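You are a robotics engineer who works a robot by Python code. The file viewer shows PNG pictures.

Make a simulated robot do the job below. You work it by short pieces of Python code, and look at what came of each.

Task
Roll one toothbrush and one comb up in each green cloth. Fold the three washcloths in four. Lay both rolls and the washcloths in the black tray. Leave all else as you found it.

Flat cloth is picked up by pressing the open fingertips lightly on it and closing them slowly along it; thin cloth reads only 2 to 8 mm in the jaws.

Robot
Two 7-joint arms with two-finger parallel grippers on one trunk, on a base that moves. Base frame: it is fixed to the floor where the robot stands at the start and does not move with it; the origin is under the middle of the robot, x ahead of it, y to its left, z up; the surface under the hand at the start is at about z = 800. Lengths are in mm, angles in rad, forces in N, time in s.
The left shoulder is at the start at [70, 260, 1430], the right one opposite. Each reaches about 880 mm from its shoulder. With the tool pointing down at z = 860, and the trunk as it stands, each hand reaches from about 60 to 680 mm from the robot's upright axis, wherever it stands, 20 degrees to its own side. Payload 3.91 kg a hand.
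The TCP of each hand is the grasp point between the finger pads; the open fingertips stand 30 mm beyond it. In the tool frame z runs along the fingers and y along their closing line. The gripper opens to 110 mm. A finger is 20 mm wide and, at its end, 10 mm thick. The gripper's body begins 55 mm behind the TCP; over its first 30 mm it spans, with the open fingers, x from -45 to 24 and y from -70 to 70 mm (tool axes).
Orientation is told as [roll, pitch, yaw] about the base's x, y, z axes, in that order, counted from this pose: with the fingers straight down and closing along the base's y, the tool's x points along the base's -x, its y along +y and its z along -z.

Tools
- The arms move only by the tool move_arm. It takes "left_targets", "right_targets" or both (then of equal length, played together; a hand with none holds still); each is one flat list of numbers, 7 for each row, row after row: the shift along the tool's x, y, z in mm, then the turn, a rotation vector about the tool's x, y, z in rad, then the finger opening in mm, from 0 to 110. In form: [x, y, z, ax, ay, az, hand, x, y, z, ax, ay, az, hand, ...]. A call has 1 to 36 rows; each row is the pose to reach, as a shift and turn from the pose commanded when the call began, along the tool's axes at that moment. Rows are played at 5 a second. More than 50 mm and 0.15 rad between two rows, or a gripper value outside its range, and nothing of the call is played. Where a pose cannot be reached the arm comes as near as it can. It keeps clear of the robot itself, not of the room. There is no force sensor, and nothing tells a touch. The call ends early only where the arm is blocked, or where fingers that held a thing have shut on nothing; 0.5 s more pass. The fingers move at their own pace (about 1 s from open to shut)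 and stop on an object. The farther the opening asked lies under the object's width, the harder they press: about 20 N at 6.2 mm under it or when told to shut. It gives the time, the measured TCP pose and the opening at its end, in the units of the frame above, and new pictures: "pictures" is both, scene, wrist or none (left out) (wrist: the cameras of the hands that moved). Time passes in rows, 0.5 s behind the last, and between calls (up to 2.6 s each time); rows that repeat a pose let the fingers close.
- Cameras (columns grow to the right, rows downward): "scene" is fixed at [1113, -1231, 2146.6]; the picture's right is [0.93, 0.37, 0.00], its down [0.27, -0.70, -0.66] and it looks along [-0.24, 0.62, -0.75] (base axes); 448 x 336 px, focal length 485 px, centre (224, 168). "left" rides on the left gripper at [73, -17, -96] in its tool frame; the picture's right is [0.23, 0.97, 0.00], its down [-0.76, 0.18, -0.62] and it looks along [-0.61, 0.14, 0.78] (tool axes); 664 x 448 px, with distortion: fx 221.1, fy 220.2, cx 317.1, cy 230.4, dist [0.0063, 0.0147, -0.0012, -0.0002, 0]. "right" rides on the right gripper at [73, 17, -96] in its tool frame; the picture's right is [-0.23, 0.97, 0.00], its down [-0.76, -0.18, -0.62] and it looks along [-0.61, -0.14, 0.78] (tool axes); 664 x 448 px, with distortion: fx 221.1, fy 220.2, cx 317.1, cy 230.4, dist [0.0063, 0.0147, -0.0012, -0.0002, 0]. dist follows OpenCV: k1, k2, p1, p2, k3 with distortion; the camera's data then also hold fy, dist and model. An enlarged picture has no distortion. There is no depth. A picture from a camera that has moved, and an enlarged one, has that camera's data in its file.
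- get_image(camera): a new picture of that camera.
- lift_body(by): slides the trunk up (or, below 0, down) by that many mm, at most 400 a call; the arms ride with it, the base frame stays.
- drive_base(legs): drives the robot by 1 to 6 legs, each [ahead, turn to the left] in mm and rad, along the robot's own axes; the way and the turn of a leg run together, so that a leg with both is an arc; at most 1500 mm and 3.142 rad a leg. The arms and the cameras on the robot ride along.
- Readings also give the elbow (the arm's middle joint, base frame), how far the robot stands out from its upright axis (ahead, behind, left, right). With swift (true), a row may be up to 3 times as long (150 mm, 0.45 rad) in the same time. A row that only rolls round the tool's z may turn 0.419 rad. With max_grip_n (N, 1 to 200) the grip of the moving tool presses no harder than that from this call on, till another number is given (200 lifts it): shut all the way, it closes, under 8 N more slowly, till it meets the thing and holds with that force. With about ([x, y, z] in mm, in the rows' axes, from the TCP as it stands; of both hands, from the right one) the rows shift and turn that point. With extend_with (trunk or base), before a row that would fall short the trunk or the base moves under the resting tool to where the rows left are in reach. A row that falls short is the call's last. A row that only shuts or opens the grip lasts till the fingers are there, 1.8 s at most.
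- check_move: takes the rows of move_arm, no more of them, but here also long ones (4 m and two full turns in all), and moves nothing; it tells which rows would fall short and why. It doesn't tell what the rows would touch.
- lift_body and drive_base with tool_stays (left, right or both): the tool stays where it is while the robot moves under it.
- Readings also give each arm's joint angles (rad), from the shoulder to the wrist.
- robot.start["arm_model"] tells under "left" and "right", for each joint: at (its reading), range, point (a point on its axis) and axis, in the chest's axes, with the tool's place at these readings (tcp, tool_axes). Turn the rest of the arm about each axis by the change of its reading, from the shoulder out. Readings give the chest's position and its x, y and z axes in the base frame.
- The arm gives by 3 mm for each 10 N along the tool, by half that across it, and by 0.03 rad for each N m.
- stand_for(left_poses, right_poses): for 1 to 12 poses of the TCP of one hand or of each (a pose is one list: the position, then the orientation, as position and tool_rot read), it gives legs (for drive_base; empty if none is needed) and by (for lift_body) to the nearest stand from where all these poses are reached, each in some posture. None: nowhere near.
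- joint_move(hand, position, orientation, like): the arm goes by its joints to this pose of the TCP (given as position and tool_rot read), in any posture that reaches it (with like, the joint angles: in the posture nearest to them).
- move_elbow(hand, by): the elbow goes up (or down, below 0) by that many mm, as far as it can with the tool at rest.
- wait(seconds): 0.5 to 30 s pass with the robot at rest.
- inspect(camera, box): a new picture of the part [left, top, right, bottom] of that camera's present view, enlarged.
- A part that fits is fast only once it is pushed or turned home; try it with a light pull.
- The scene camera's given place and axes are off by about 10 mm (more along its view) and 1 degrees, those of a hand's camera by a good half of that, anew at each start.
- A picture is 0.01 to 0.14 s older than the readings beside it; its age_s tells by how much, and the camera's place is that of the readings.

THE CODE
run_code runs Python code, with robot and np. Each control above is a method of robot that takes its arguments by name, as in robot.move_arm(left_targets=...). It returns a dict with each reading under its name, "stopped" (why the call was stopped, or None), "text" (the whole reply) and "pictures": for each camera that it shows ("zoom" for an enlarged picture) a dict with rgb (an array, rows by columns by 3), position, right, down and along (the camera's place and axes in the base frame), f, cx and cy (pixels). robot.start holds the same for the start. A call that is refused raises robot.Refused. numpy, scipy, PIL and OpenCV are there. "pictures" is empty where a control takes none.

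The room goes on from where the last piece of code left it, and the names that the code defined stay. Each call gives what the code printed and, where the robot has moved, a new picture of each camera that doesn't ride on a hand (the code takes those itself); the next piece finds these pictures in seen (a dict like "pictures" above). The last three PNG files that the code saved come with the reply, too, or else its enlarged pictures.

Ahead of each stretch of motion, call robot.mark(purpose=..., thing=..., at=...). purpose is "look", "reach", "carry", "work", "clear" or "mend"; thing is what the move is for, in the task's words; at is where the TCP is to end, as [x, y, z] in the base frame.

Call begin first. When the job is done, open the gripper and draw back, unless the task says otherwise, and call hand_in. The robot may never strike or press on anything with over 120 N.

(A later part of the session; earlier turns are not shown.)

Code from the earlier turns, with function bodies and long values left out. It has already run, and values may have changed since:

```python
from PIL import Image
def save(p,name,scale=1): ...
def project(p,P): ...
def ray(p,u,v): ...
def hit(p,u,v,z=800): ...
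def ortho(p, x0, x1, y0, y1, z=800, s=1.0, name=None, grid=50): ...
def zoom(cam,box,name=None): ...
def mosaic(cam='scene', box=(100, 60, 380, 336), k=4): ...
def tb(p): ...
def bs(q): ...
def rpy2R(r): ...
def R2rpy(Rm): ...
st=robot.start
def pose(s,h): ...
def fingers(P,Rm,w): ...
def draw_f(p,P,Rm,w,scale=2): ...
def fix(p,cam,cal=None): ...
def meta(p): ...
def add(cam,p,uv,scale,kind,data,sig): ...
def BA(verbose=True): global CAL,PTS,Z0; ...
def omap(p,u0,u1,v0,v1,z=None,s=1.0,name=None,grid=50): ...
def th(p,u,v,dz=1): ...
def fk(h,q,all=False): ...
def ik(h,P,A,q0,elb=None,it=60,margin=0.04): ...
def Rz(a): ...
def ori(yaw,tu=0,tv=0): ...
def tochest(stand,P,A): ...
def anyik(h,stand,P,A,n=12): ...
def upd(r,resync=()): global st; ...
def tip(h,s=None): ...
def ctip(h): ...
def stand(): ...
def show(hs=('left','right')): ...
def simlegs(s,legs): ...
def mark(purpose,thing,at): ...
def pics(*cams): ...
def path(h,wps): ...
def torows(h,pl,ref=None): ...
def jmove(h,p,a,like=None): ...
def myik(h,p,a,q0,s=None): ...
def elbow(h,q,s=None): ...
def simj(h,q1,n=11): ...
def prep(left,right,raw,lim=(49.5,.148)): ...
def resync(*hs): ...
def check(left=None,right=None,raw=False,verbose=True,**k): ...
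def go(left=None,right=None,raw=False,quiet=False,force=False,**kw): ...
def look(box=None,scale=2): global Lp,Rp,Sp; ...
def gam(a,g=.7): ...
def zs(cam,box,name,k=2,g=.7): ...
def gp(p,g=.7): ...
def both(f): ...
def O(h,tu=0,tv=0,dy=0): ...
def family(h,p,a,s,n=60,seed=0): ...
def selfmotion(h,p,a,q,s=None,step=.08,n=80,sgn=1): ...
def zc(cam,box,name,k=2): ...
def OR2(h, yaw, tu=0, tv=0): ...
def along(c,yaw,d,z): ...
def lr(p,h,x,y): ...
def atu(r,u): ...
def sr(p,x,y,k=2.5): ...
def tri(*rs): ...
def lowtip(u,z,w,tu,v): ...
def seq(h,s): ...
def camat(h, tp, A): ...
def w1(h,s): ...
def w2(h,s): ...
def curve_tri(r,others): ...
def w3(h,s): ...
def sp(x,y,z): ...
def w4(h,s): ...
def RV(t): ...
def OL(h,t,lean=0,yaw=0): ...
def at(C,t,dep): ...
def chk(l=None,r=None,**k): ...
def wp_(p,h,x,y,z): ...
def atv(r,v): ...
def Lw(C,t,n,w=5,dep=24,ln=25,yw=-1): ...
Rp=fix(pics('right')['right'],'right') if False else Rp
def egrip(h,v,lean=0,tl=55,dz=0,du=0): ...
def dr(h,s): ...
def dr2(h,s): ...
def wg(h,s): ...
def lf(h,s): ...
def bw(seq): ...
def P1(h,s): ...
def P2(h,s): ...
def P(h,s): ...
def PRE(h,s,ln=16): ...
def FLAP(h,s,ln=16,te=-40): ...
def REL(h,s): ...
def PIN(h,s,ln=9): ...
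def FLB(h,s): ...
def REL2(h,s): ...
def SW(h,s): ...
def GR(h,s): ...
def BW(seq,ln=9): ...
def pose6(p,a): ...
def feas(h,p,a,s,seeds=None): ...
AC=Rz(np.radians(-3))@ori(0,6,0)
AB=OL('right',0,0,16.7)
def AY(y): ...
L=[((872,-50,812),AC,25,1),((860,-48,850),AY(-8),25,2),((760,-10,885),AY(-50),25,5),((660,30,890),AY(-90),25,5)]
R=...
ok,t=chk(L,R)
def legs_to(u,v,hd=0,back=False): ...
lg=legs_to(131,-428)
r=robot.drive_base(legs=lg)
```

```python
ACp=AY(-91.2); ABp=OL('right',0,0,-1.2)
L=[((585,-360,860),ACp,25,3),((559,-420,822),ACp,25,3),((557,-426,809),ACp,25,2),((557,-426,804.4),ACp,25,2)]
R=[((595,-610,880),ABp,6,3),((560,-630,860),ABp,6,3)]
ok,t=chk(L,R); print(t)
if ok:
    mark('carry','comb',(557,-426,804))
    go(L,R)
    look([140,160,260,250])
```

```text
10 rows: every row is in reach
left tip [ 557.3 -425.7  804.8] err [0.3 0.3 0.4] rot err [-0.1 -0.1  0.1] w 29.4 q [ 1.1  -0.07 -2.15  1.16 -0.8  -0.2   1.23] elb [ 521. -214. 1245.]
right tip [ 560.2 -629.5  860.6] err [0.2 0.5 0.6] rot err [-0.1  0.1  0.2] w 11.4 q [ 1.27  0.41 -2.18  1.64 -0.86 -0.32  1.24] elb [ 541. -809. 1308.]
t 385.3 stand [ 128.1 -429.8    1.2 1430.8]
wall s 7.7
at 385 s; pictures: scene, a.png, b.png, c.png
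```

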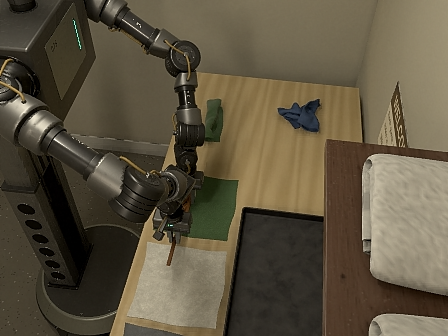

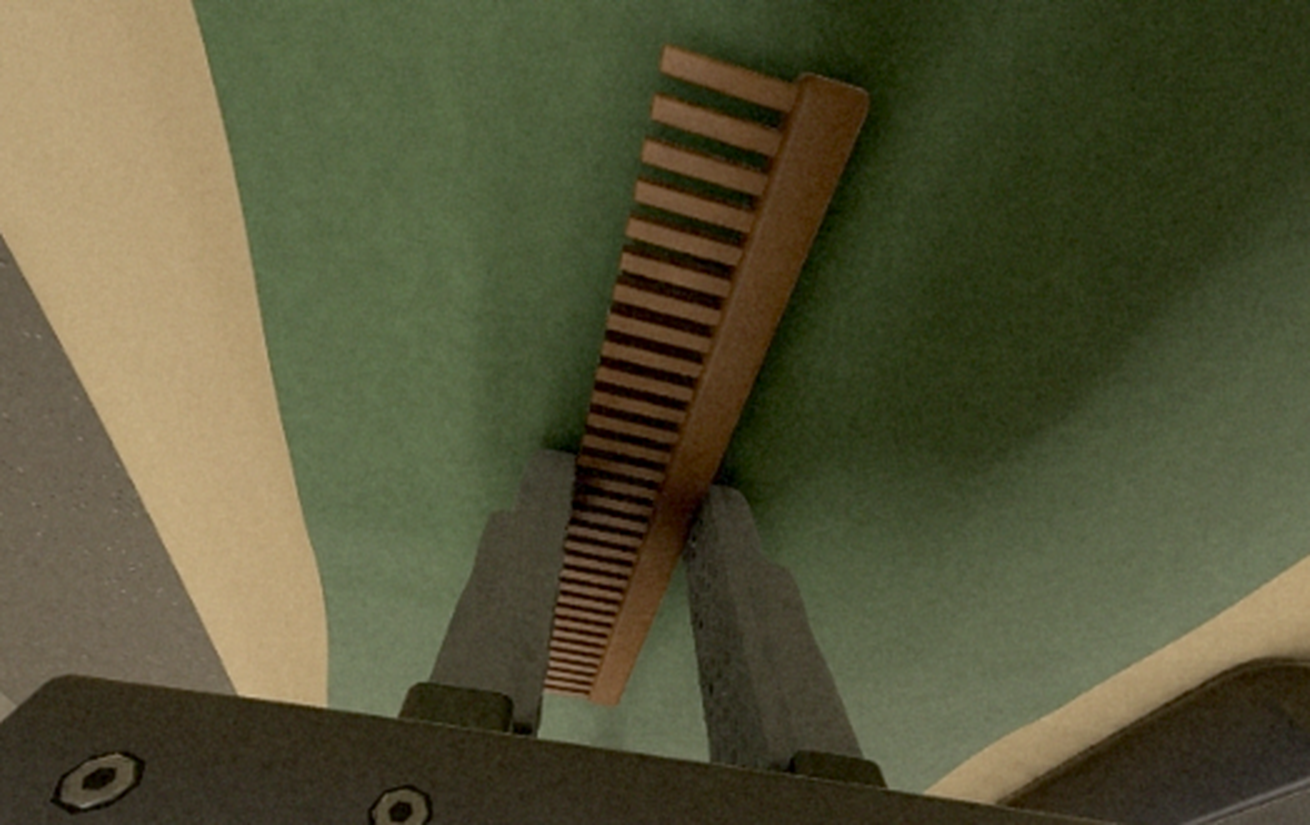

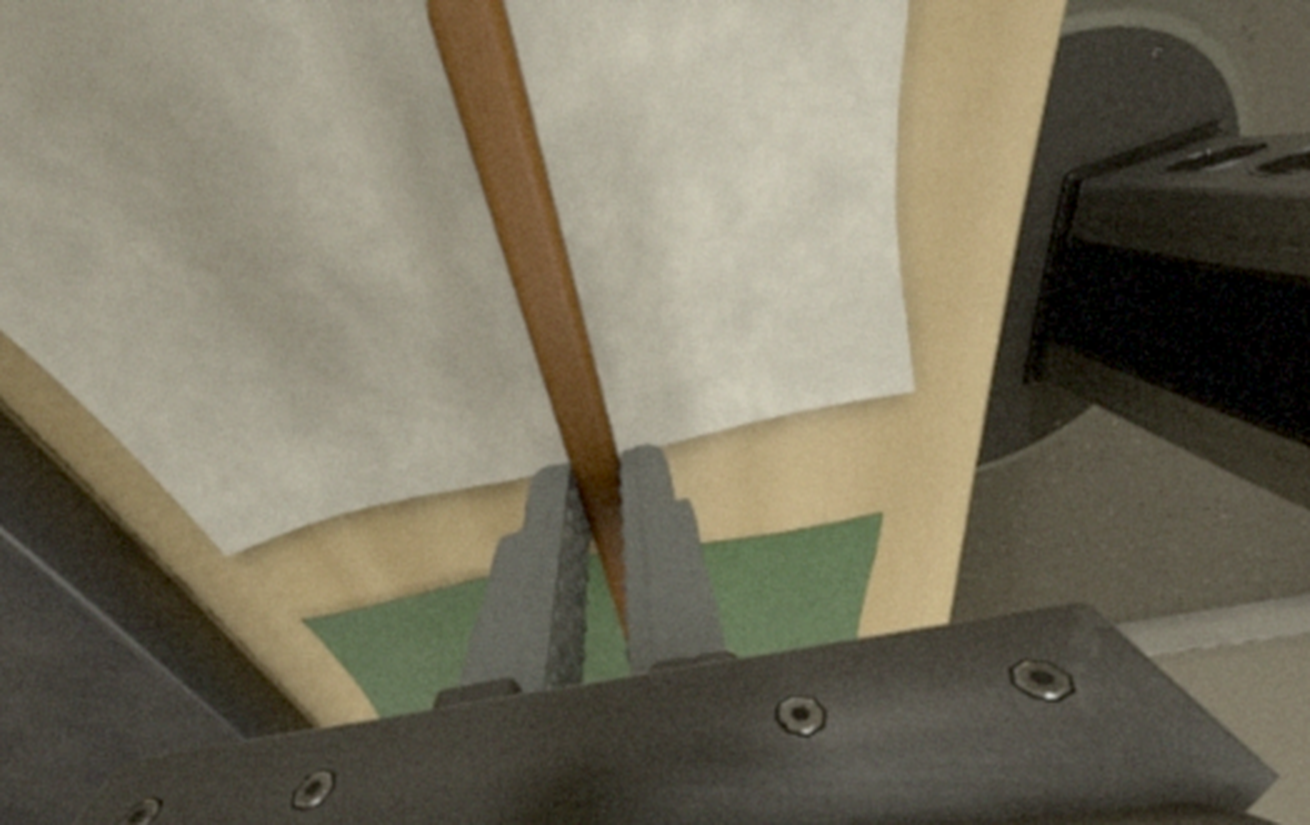

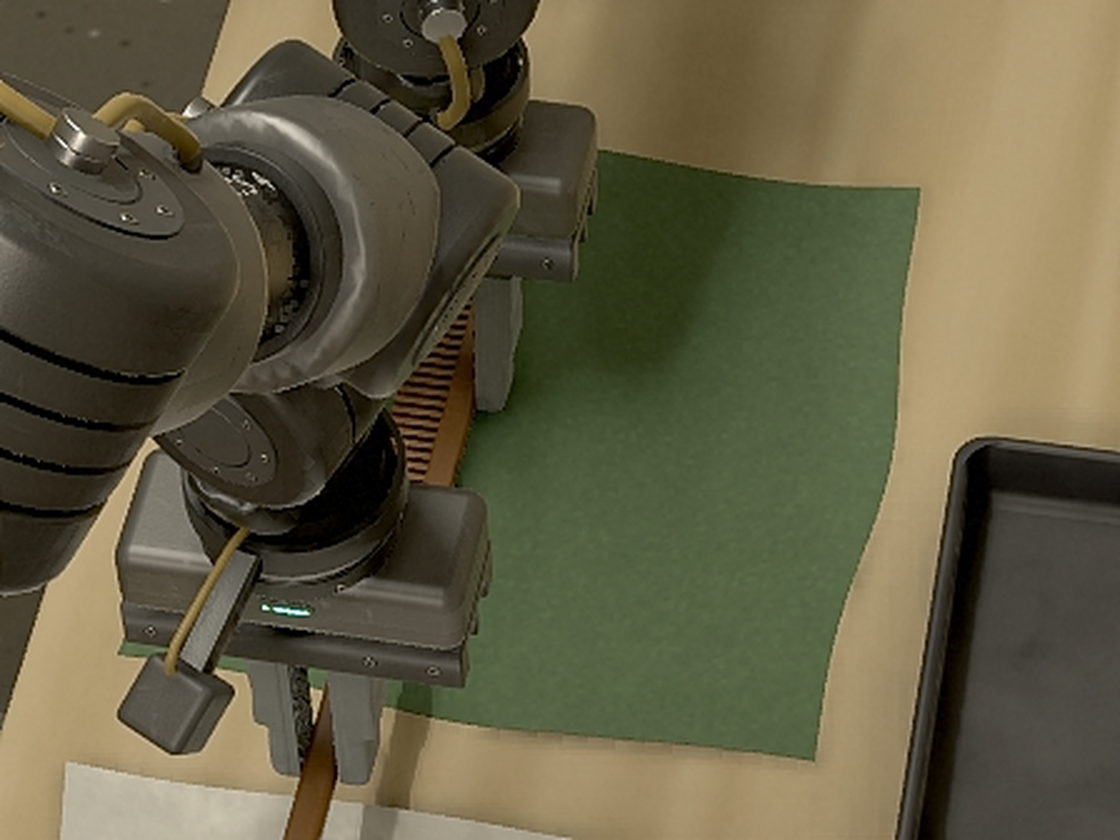

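```python
mark('clear','comb',(557,-426,835))
go([((557,-426,804.4),ACp,38,2),((557,-426,812),ACp,40,1),((553,-420,834),ACp,40,1)],quiet=True)
A16={h:OL(h,0,16) for h in ('left','right')}
L=[((525,-350,845),OL('left',0,12),15,3),((508,-322,825),A16['left'],4,3)]
R=[((556,-560,848),ABp,6,3),((553.5,-450,830),ABp,6,4),((553.5,-427,817),ABp,6,2),((553.5,-427,810.3),ABp,6,2)]
ok,t=chk(L,R); print(t)
if ok:
    mark('carry','toothbrush',(553,-427,811))
    go(L,R)
    look([140,160,260,250])
```

```text
11 rows: every row is in reach
left tip [ 507.6 -321.1  825.4] err [-0.4  0.9  0.4] rot err [-0.1 -0.3 -0. ] w 4.4 q [ 1.12  0.36 -2.16  1.64 -0.55 -0.36  1.1 ] elb [ 510.  -52. 1256.]
right tip [ 553.4 -426.3  810.8] err [-0.1  0.7  0.5] rot err [-0.1  0.1  0.2] w 11.4 q [ 1.11 -0.12 -2.13  1.14 -0.94 -0.22  1.35] elb [ 528. -611. 1248.]
t 389.7 stand [ 128.  -429.5    1.2 1429.6]
wall s 5.9
at 390 s; pictures: scene, a.png, b.png, c.png
```

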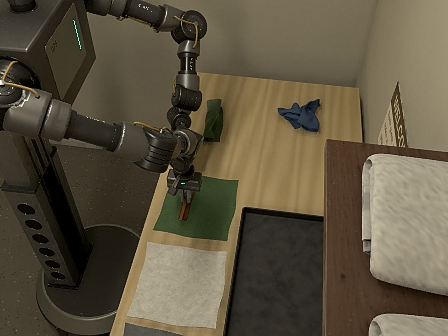

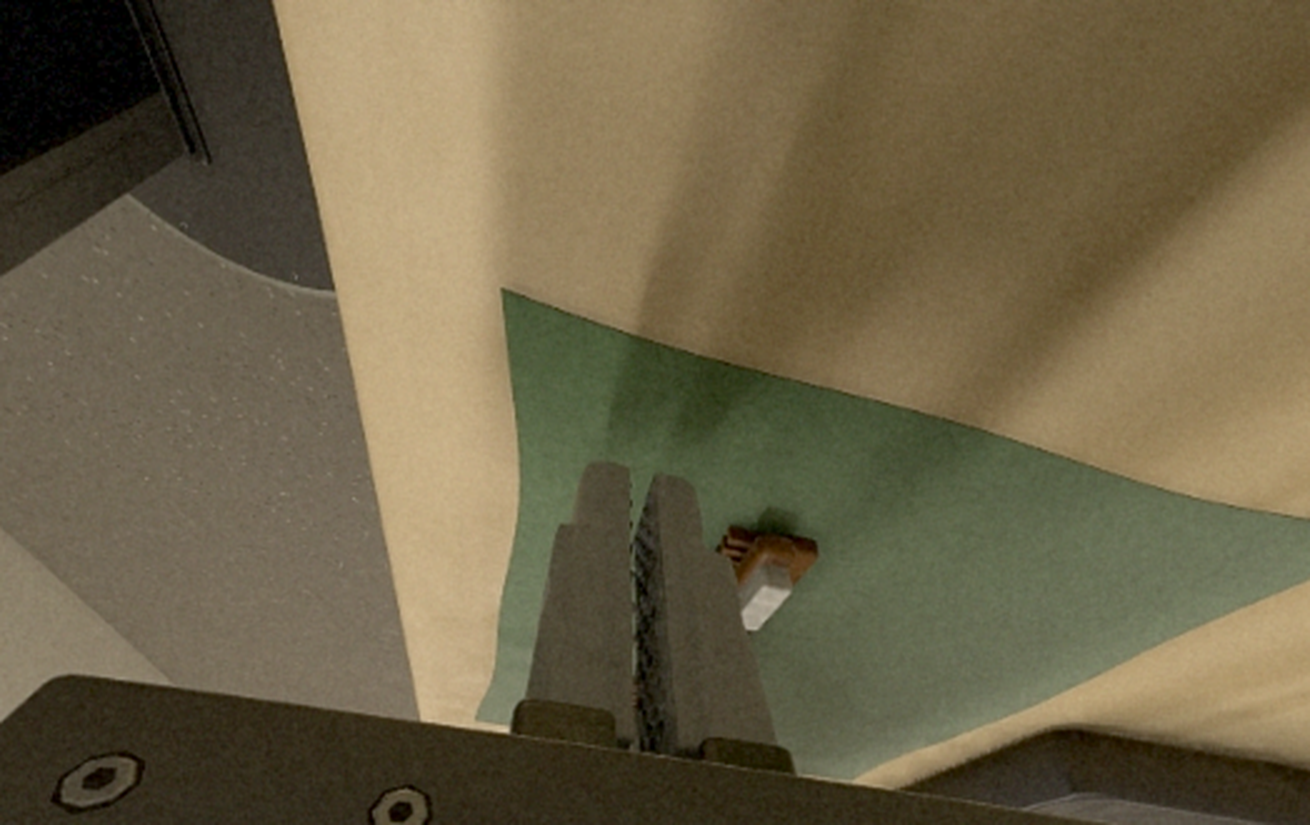

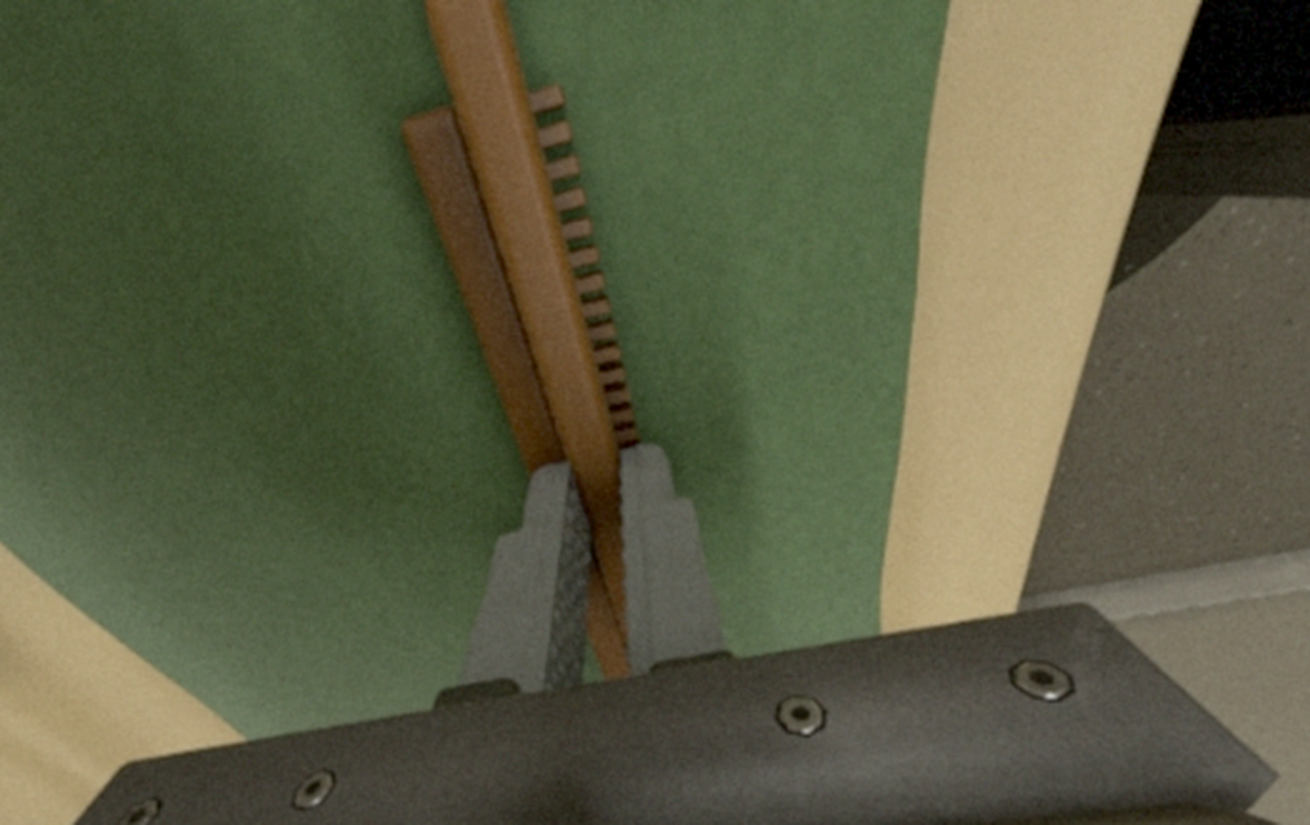

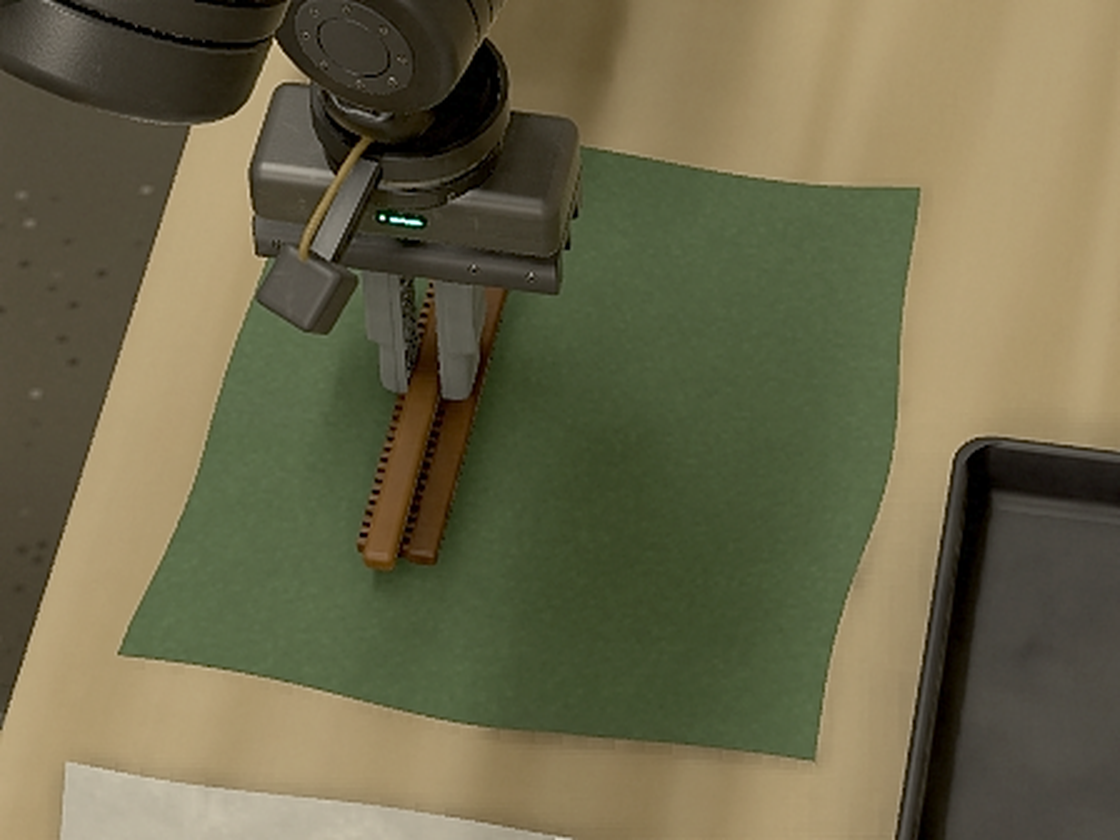

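```python
mark('clear','toothbrush',(553,-427,835))
go(None,[((553.5,-427,810.3),ABp,21,2),((553.5,-427,819),ABp,22,1),((550,-433,836),ABp,22,1)],quiet=True)
V0={'left':-322,'right':-527}; U0={'left':508,'right':503}; U1={'left':450,'right':449.5}; VG={'left':-311,'right':-538}
L=[((508,-322,822),A16['left'],4,3),((508,-322,815),A16['left'],4,2)]
R=[((522,-495,838),OL('right',0,11),8,3),((503,-527,815),A16['right'],4,2)]
def DR(h,s):
    v=V0[h]; A=A16[h]
    return [((U0[h],v,802),A,4,2),((U0[h]-5,v,802),A,4,1),((U1[h]+5,v,802),A,4,4),((U1[h],v,802),A,4,1),((U1[h],v,802),A,4,1),((U1[h]-1,v,813),OL(h,2,16),4,1),((425,VG[h],826),OL(h,28,16),30,4),((400,VG[h],812),OL(h,55,16),46,4)]
l2,r2=both(DR)
ok,t=chk(L+l2+egrip('left',VG['left'],16,du=-1.5),R+r2+egrip('right',VG['right'],16,du=-1.5)); print(t)
if ok:
    mark('work','green cloth',(450,-425,802))
    go(L+l2,R+r2,max_grip_n=15)
    look([130,160,250,250])
```

```text
33 rows: every row is in reach
left tip [ 399.6 -311.4  811.8] err [-0.4 -0.4 -0.2] rot err [-0.1 -0.  -0.1] w 46.3 q [ 0.27  0.39 -2.22  1.53  1.45 -0.6  -0.76] elb [ 268.  -45. 1079.]
right tip [ 400.4 -537.7  811.9] err [ 0.4  0.3 -0.1] rot err [-0.   0.1  0. ] w 46.0 q [ 0.22  0.39 -2.15  1.53  1.46 -0.59 -0.79] elb [ 268. -807. 1076.]
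t 397.2 stand [ 128.3 -429.5    1.2 1430.5]
wall s 19.7
at 397 s; pictures: scene, a.png, b.png, c.png
```

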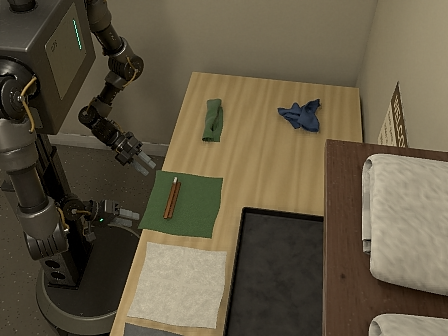

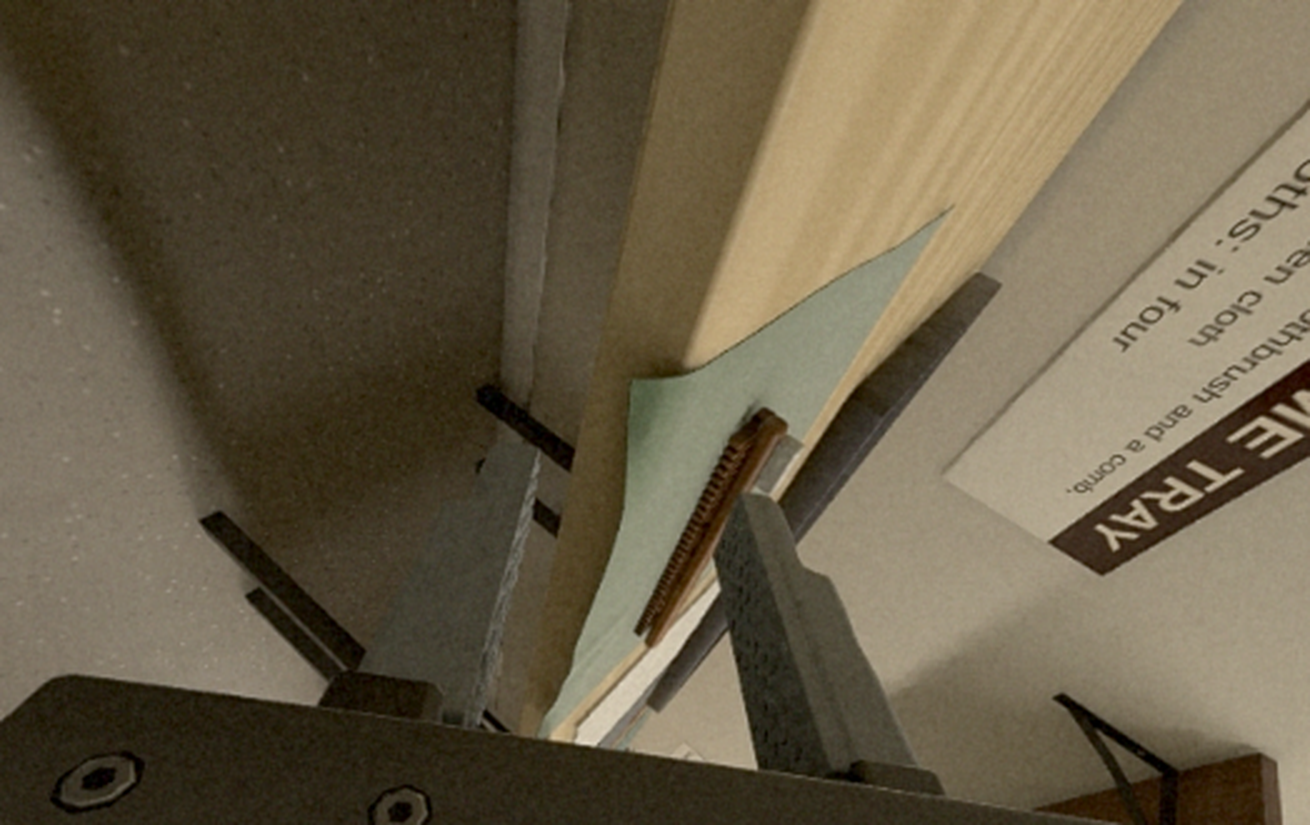

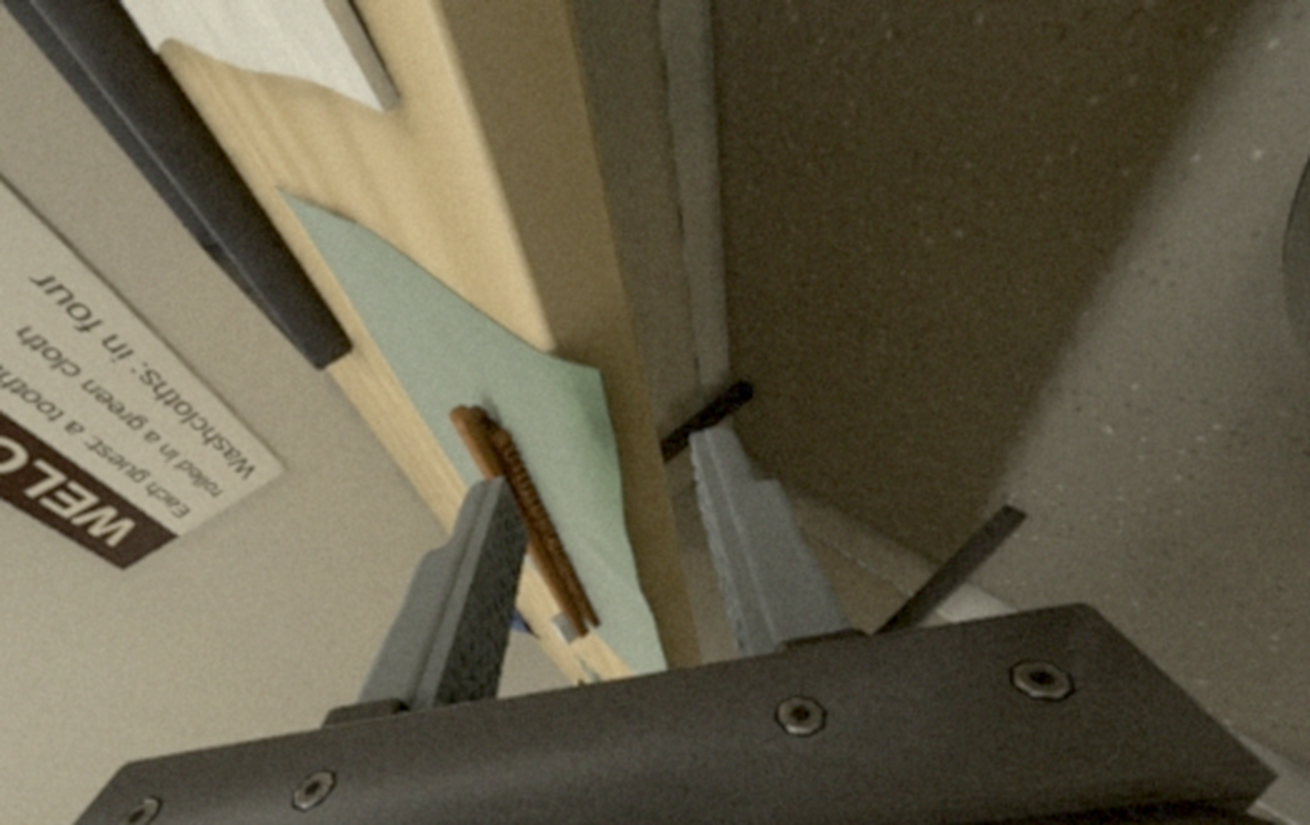

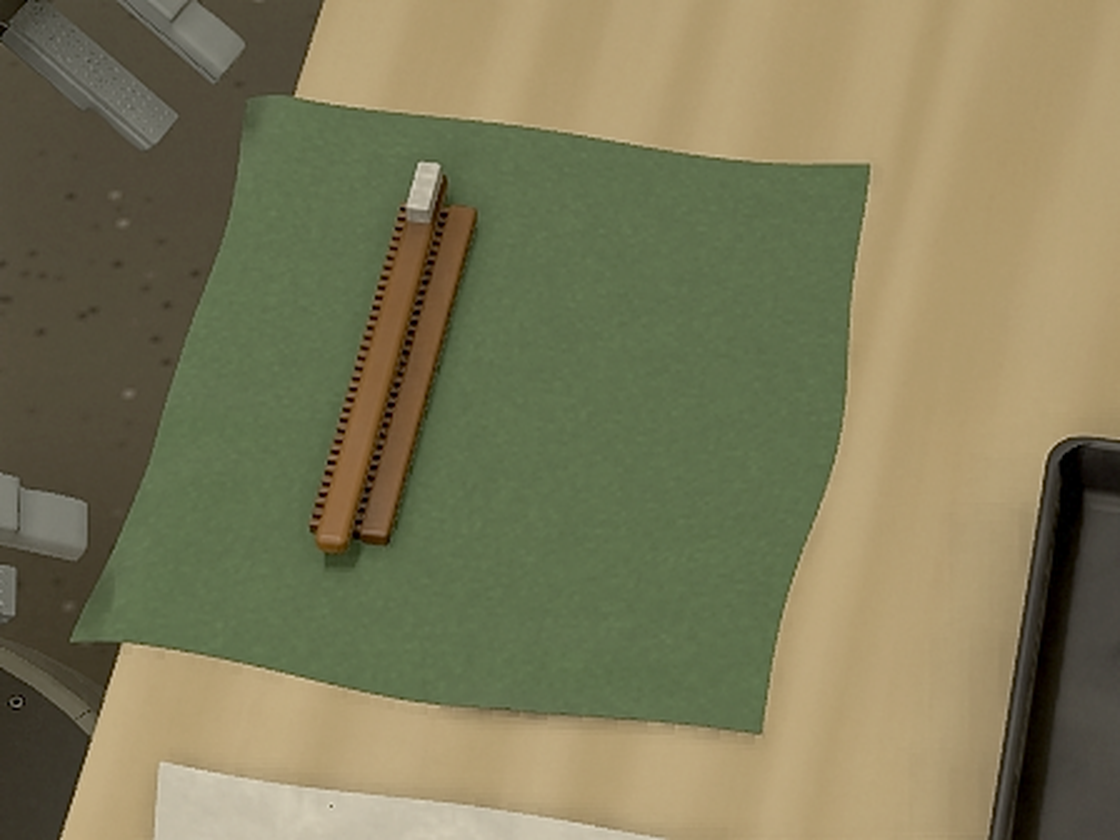

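```python
print('R',tri(lr(Rp,'right',600,372),sr(Sp,72,640)),'L',tri(lr(Lp,'left',632,380),sr(Sp,246,101)))
print('edge',[sp(*p,799.5) for p in [(239,170),(229,225),(165,420),(120,540),(95,595)]])
print('comb',sp(309,527,808),sp(389,538,809.5),sp(477,210,809.5),'brush',sp(332,545,816),sp(430,163,824))
print('far',[sp(*p,801) for p in [(870,165),(848,330),(838,450),(790,590),(762,733)]])
```

```text
R (array([ 413. , -558.8,  796.8]), [0.6, 0.6]) L (array([ 413.8, -292.1,  793.1]), [1.1, 1.1])
edge [array([ 420.9, -334.4,  799.5]), array([ 423.7, -362.5,  799.5]), array([ 422.6, -459.2,  799.5]), array([ 419.9, -515.6,  799.5]), array([ 417.2, -540.8,  799.5])]
comb [ 489.2 -505.5  808. ] [ 519.4 -507.   809.5] [ 519.7 -348.8  809.5] brush [ 501.2 -517.7  816. ] [ 500.2 -340.1  824. ]
far [array([ 666. , -295.9,  801. ]), array([ 669.6, -379.4,  801. ]), array([ 674.3, -436.6,  801. ]), array([ 666.5, -502.2,  801. ]), array([ 666.3, -564.7,  801. ])]
at 397 s; pictures: none, as the robot has not moved
```

```python
VG={'left':-313,'right':-538}
mark('reach','green cloth',(428,-425,798))
go(*both(lambda h,s:egrip(h,VG[h],16,du=-2.3,dz=.5)),max_grip_n=12)
look([130,160,250,250])
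```

```text
left tip [ 427.1 -313.6  800.5] err [-0.1 -0.6  2. ] rot err [-0.3 -0.6  0.1] w 2.9 q [ 0.21  0.42 -1.99  1.48  1.25 -0.51 -0.73] elb [ 251.  -36. 1080.]
right tip [ 428.8 -537.5  801.6] err [1.6 0.5 3.1] rot err [ 0.1 -0.7 -0.2] w 3.9 q [ 0.16  0.42 -1.92  1.49  1.25 -0.5  -0.77] elb [ 251. -816. 1077.]
t 399.3 stand [ 127.4 -429.6    1.2 1431. ]
wall s 6.6
at 399 s; pictures: scene, a.png, b.png, c.png
```

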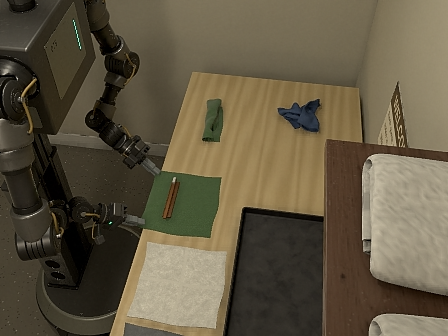

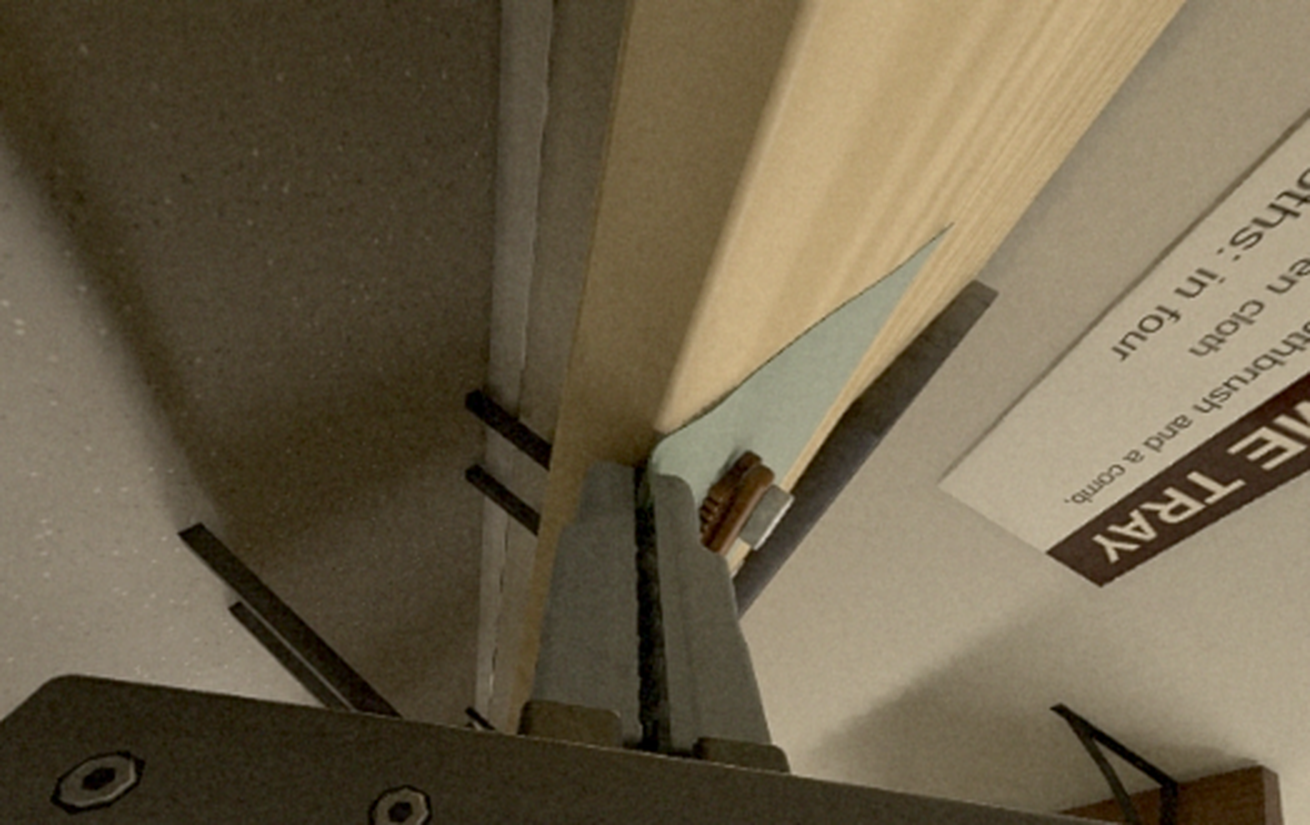

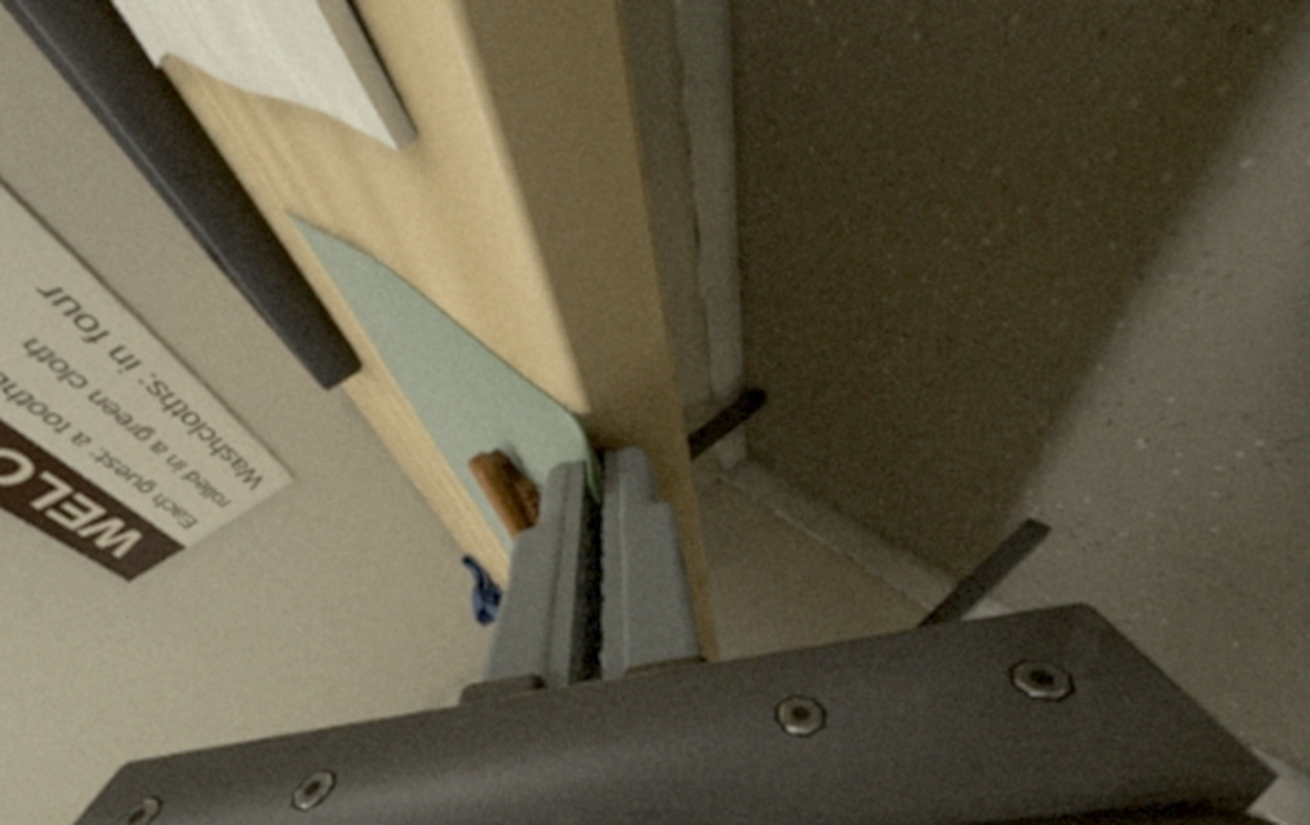

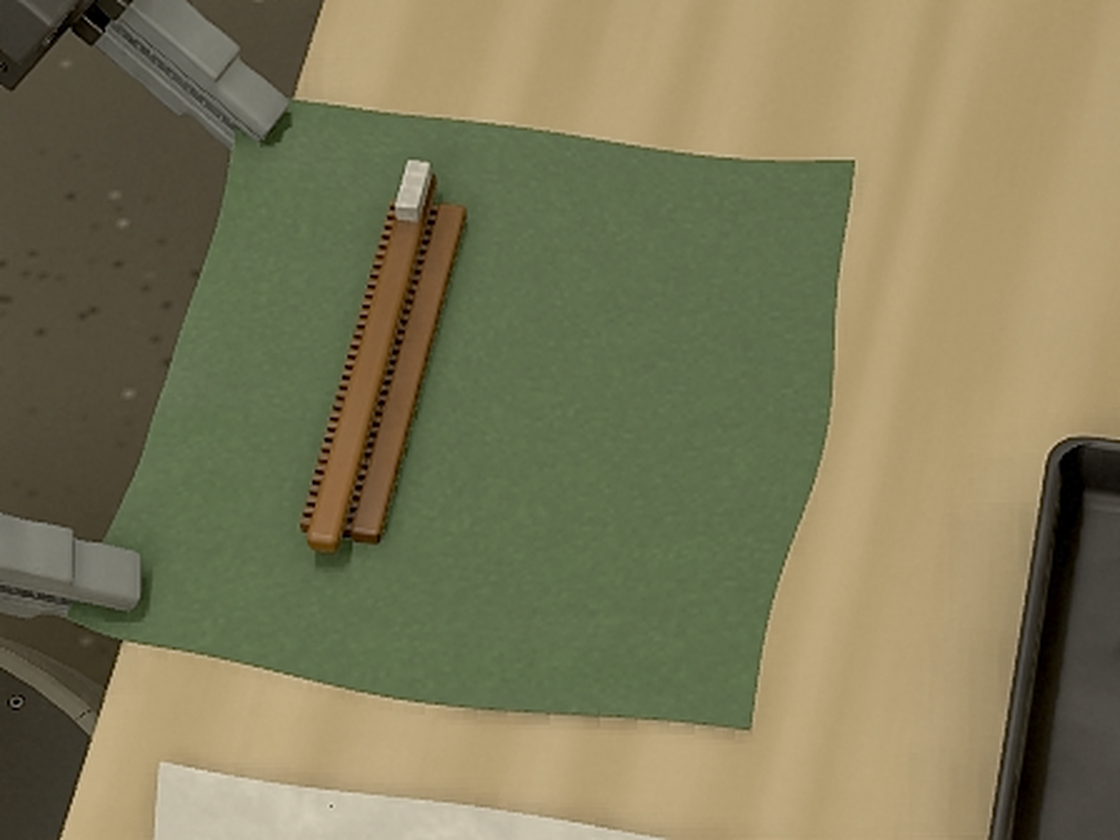

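```python
DU={'left':0,'right':0}
def REL(h,s):
    v=VG[h]; d=DU[h]; w=15
    return [((511+d,v,824),OL(h,-40,16),w,2),((518+d,v,826),OL(h,-40,16),w,1),((538+d,v,833),OL(h,-35,16),w,2),((590,v,848),OL(h,-15,14),30,3),((632,v-s*3,830),OL(h,0,9),36,3)]
ok,t=chk(*both(lambda h,s:FLAP(h,s)+REL(h,s))); print(t)
if ok:
    mark('work','green cloth',(511,-425,824))
    go(*both(FLAP))
    if max(st['left_gripper_width'],st['right_gripper_width'])<5 and min(st['left_gripper_width'],st['right_gripper_width'])>1:
        mark('clear','green cloth',(632,-425,830))
        go(*both(REL))
    look([130,160,250,250])
```

```text
27 rows: every row is in reach
left tip [ 510.4 -313.4  824.2] err [-0.6 -0.4  0.2] rot err [ 0.1 -0.1 -0. ] w 1.8 q [ 0.98 -0.08 -2.18  0.4  -1.24  0.84  0.6 ] elb [ 496. -218. 1208.]
right tip [ 511.2 -537.6  823.5] err [ 0.2  0.4 -0.5] rot err [-0.1  0.2  0.1] w 1.8 q [ 0.97 -0.03 -2.03  0.42 -1.3   0.72  0.56] elb [ 505. -642. 1205.]
t 403.4 stand [ 128.1 -429.4    1.2 1430.3]
wall s 19.2
left tip [ 631.6 -316.2  830.4] err [-0.4 -0.2  0.4] rot err [ 0.1  0.2 -0. ] w 36.9 q [ 1.06  0.23 -1.78  1.12 -0.94 -0.2   0.82] elb [ 515. -105. 1240.]
right tip [ 632.4 -534.4  830.5] err [0.4 0.6 0.5] rot err [ 0.1 -0.  -0.1] w 36.9 q [ 1.01  0.28 -1.68  1.16 -0.97 -0.27  0.8 ] elb [ 517. -756. 1230.]
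t 406.7 stand [ 128.1 -429.3    1.2 1430.9]
wall s 9.5
at 407 s; pictures: scene, a.png, b.png, c.png
```

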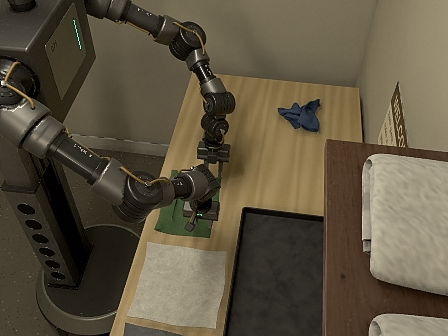

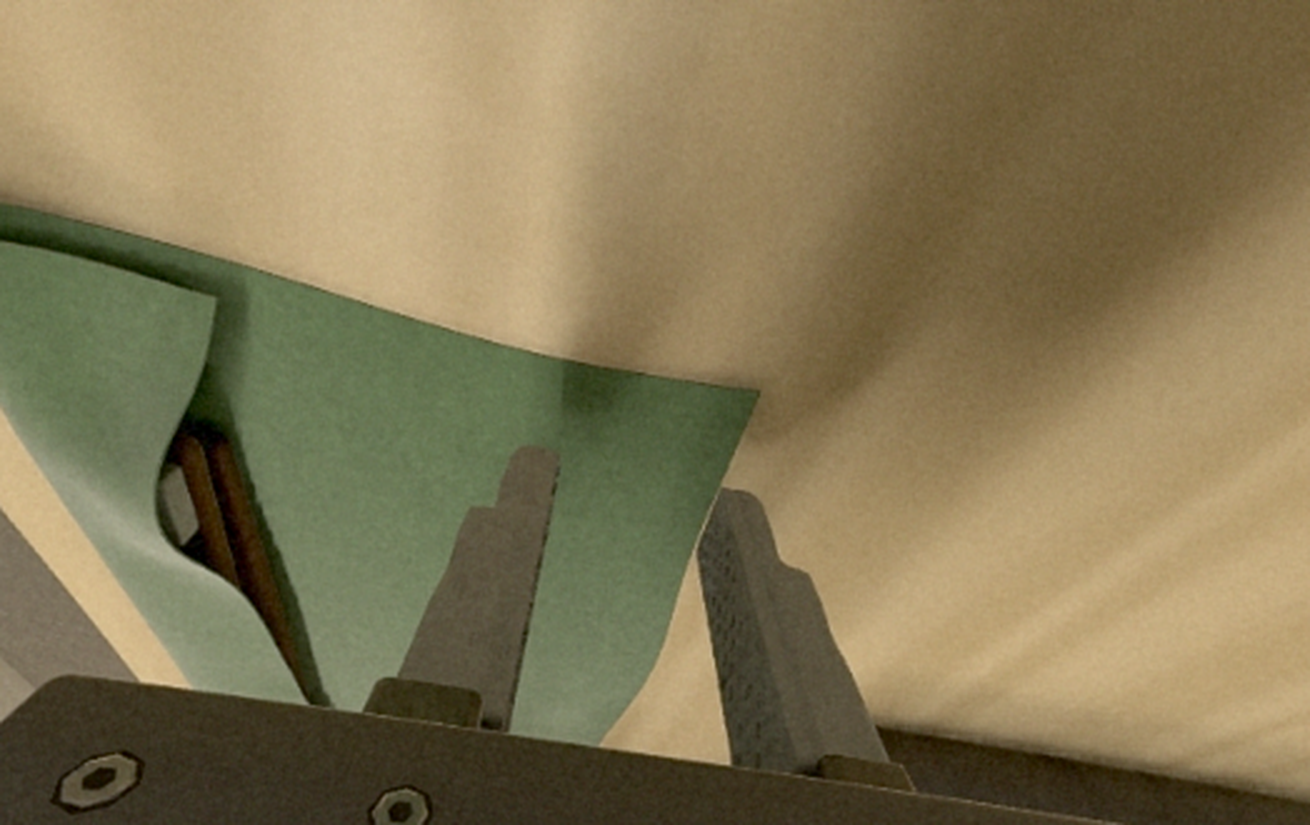

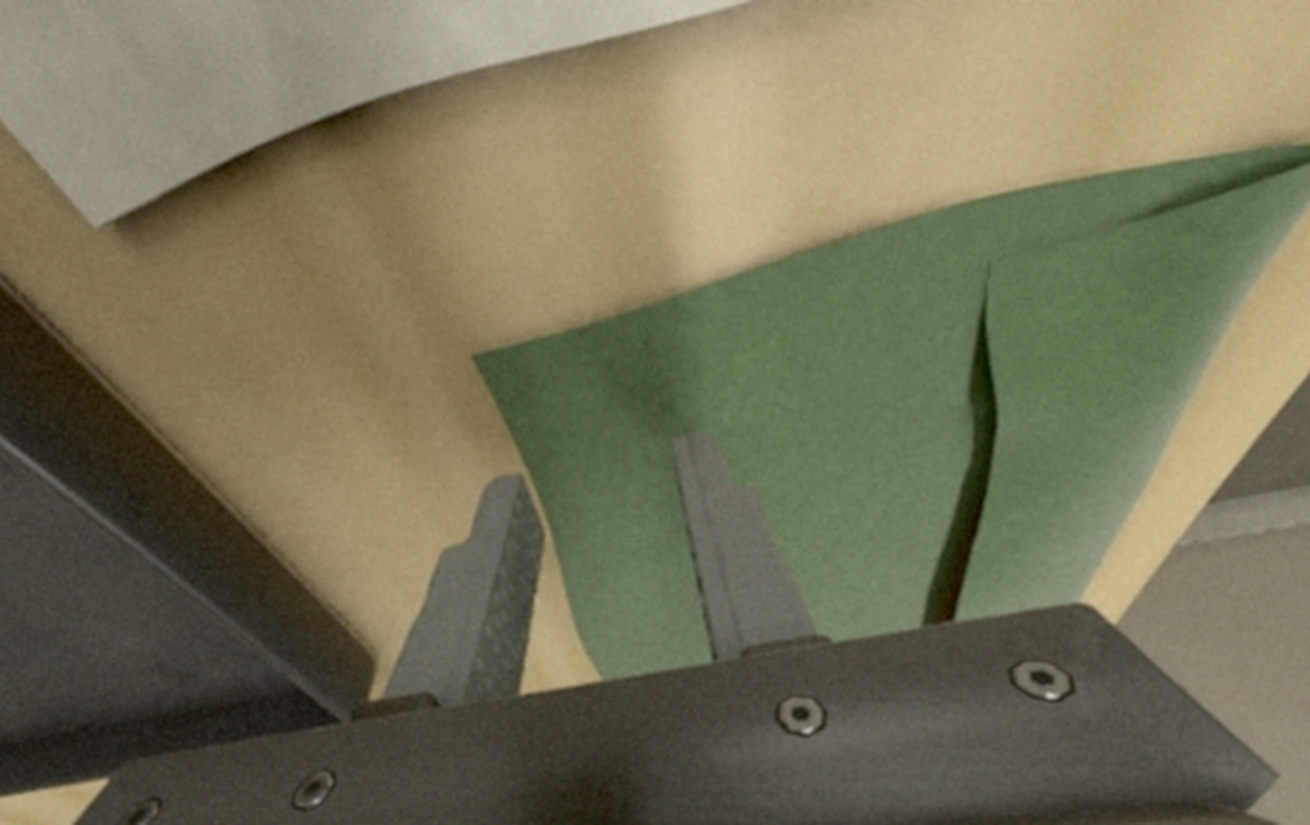

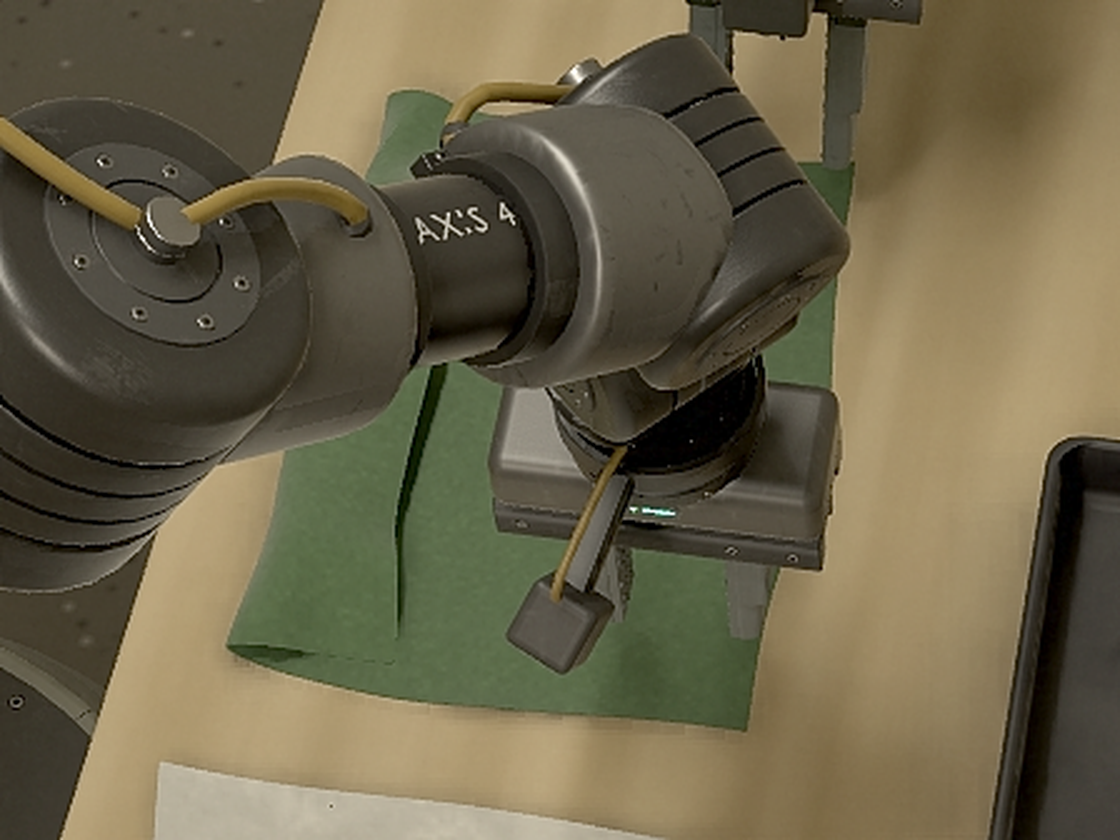

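```python
print('far L',[wp_(Lp,'left',*p,801) for p in [(760,392),(725,480),(660,660)]],'A corner',wp_(Lp,'left',216,297,806),'comb front',wp_(Lp,'left',226,435,809.5),'brush',wp_(Lp,'left',197,436,816))
print('far R',[wp_(Rp,'right',*p,801) for p in [(473,356),(520,450),(575,620)]],'A corner',wp_(Rp,'right',990,262,803),tri(lr(Rp,'right',997,410),sr(Sp,394,520)))
print('fold',sp(227,648,806),sp(388,95,808))
```

```text
far L [array([ 658.6, -293.7,  801. ]), array([ 659.9, -322.1,  801. ]), array([ 667.1, -416.7,  801. ])] A corner [ 529.9 -300.3  806. ] comb front [ 523.5 -336.6  809.5] brush [ 520.8 -333.4  816. ]
far R [array([ 659.4, -563.2,  801. ]), array([ 657.8, -532.9,  801. ]), array([ 665. , -449.8,  801. ])] A corner [ 531.9 -554.4  803. ] (array([ 518.3, -503.4,  804.2]), [6.8, 6.8])
fold [ 471.7 -560.7  806. ] [ 472.5 -294.3  808. ]
at 407 s; pictures: none, as the robot has not moved
```

```python
VP={'left':-314,'right':-543}
def PIN(h,s,ln=9):
    v=VP[h]; A=OL(h,0,ln); u=636; z=801.0
    return [((u,v,812),A,30,2),((u,v,z),A,30,2),((u,v,z),A,8,4),((u,v,z+.5),A,0,2),((u,v,z+.5),A,0,1)]
print(chk(*both(PIN)))
mark('reach','green cloth',(636,-428,801))
go(*both(PIN),max_grip_n=12)
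look([130,160,250,250])
```

```text
(True, '11 rows: every row is in reach')
left tip [ 634.9 -314.2  802.5] err [-1.1 -0.2  1. ] rot err [ 0.2 -0.2 -0.2] w 0.0 q [ 1.01  0.19 -1.81  1.   -0.88 -0.17  0.74] elb [ 508. -121. 1225.]
right tip [ 636.1 -542.4  802.9] err [0.1 0.6 1.4] rot err [-0.1 -0.2  0.1] w 10.7 q [ 0.97  0.25 -1.7   1.04 -0.91 -0.24  0.71] elb [ 512. -746. 1217.]
t 411.9 stand [ 127.3 -429.6    1.2 1431. ]
wall s 16.3
at 412 s; pictures: scene, a.png, b.png, c.png
```

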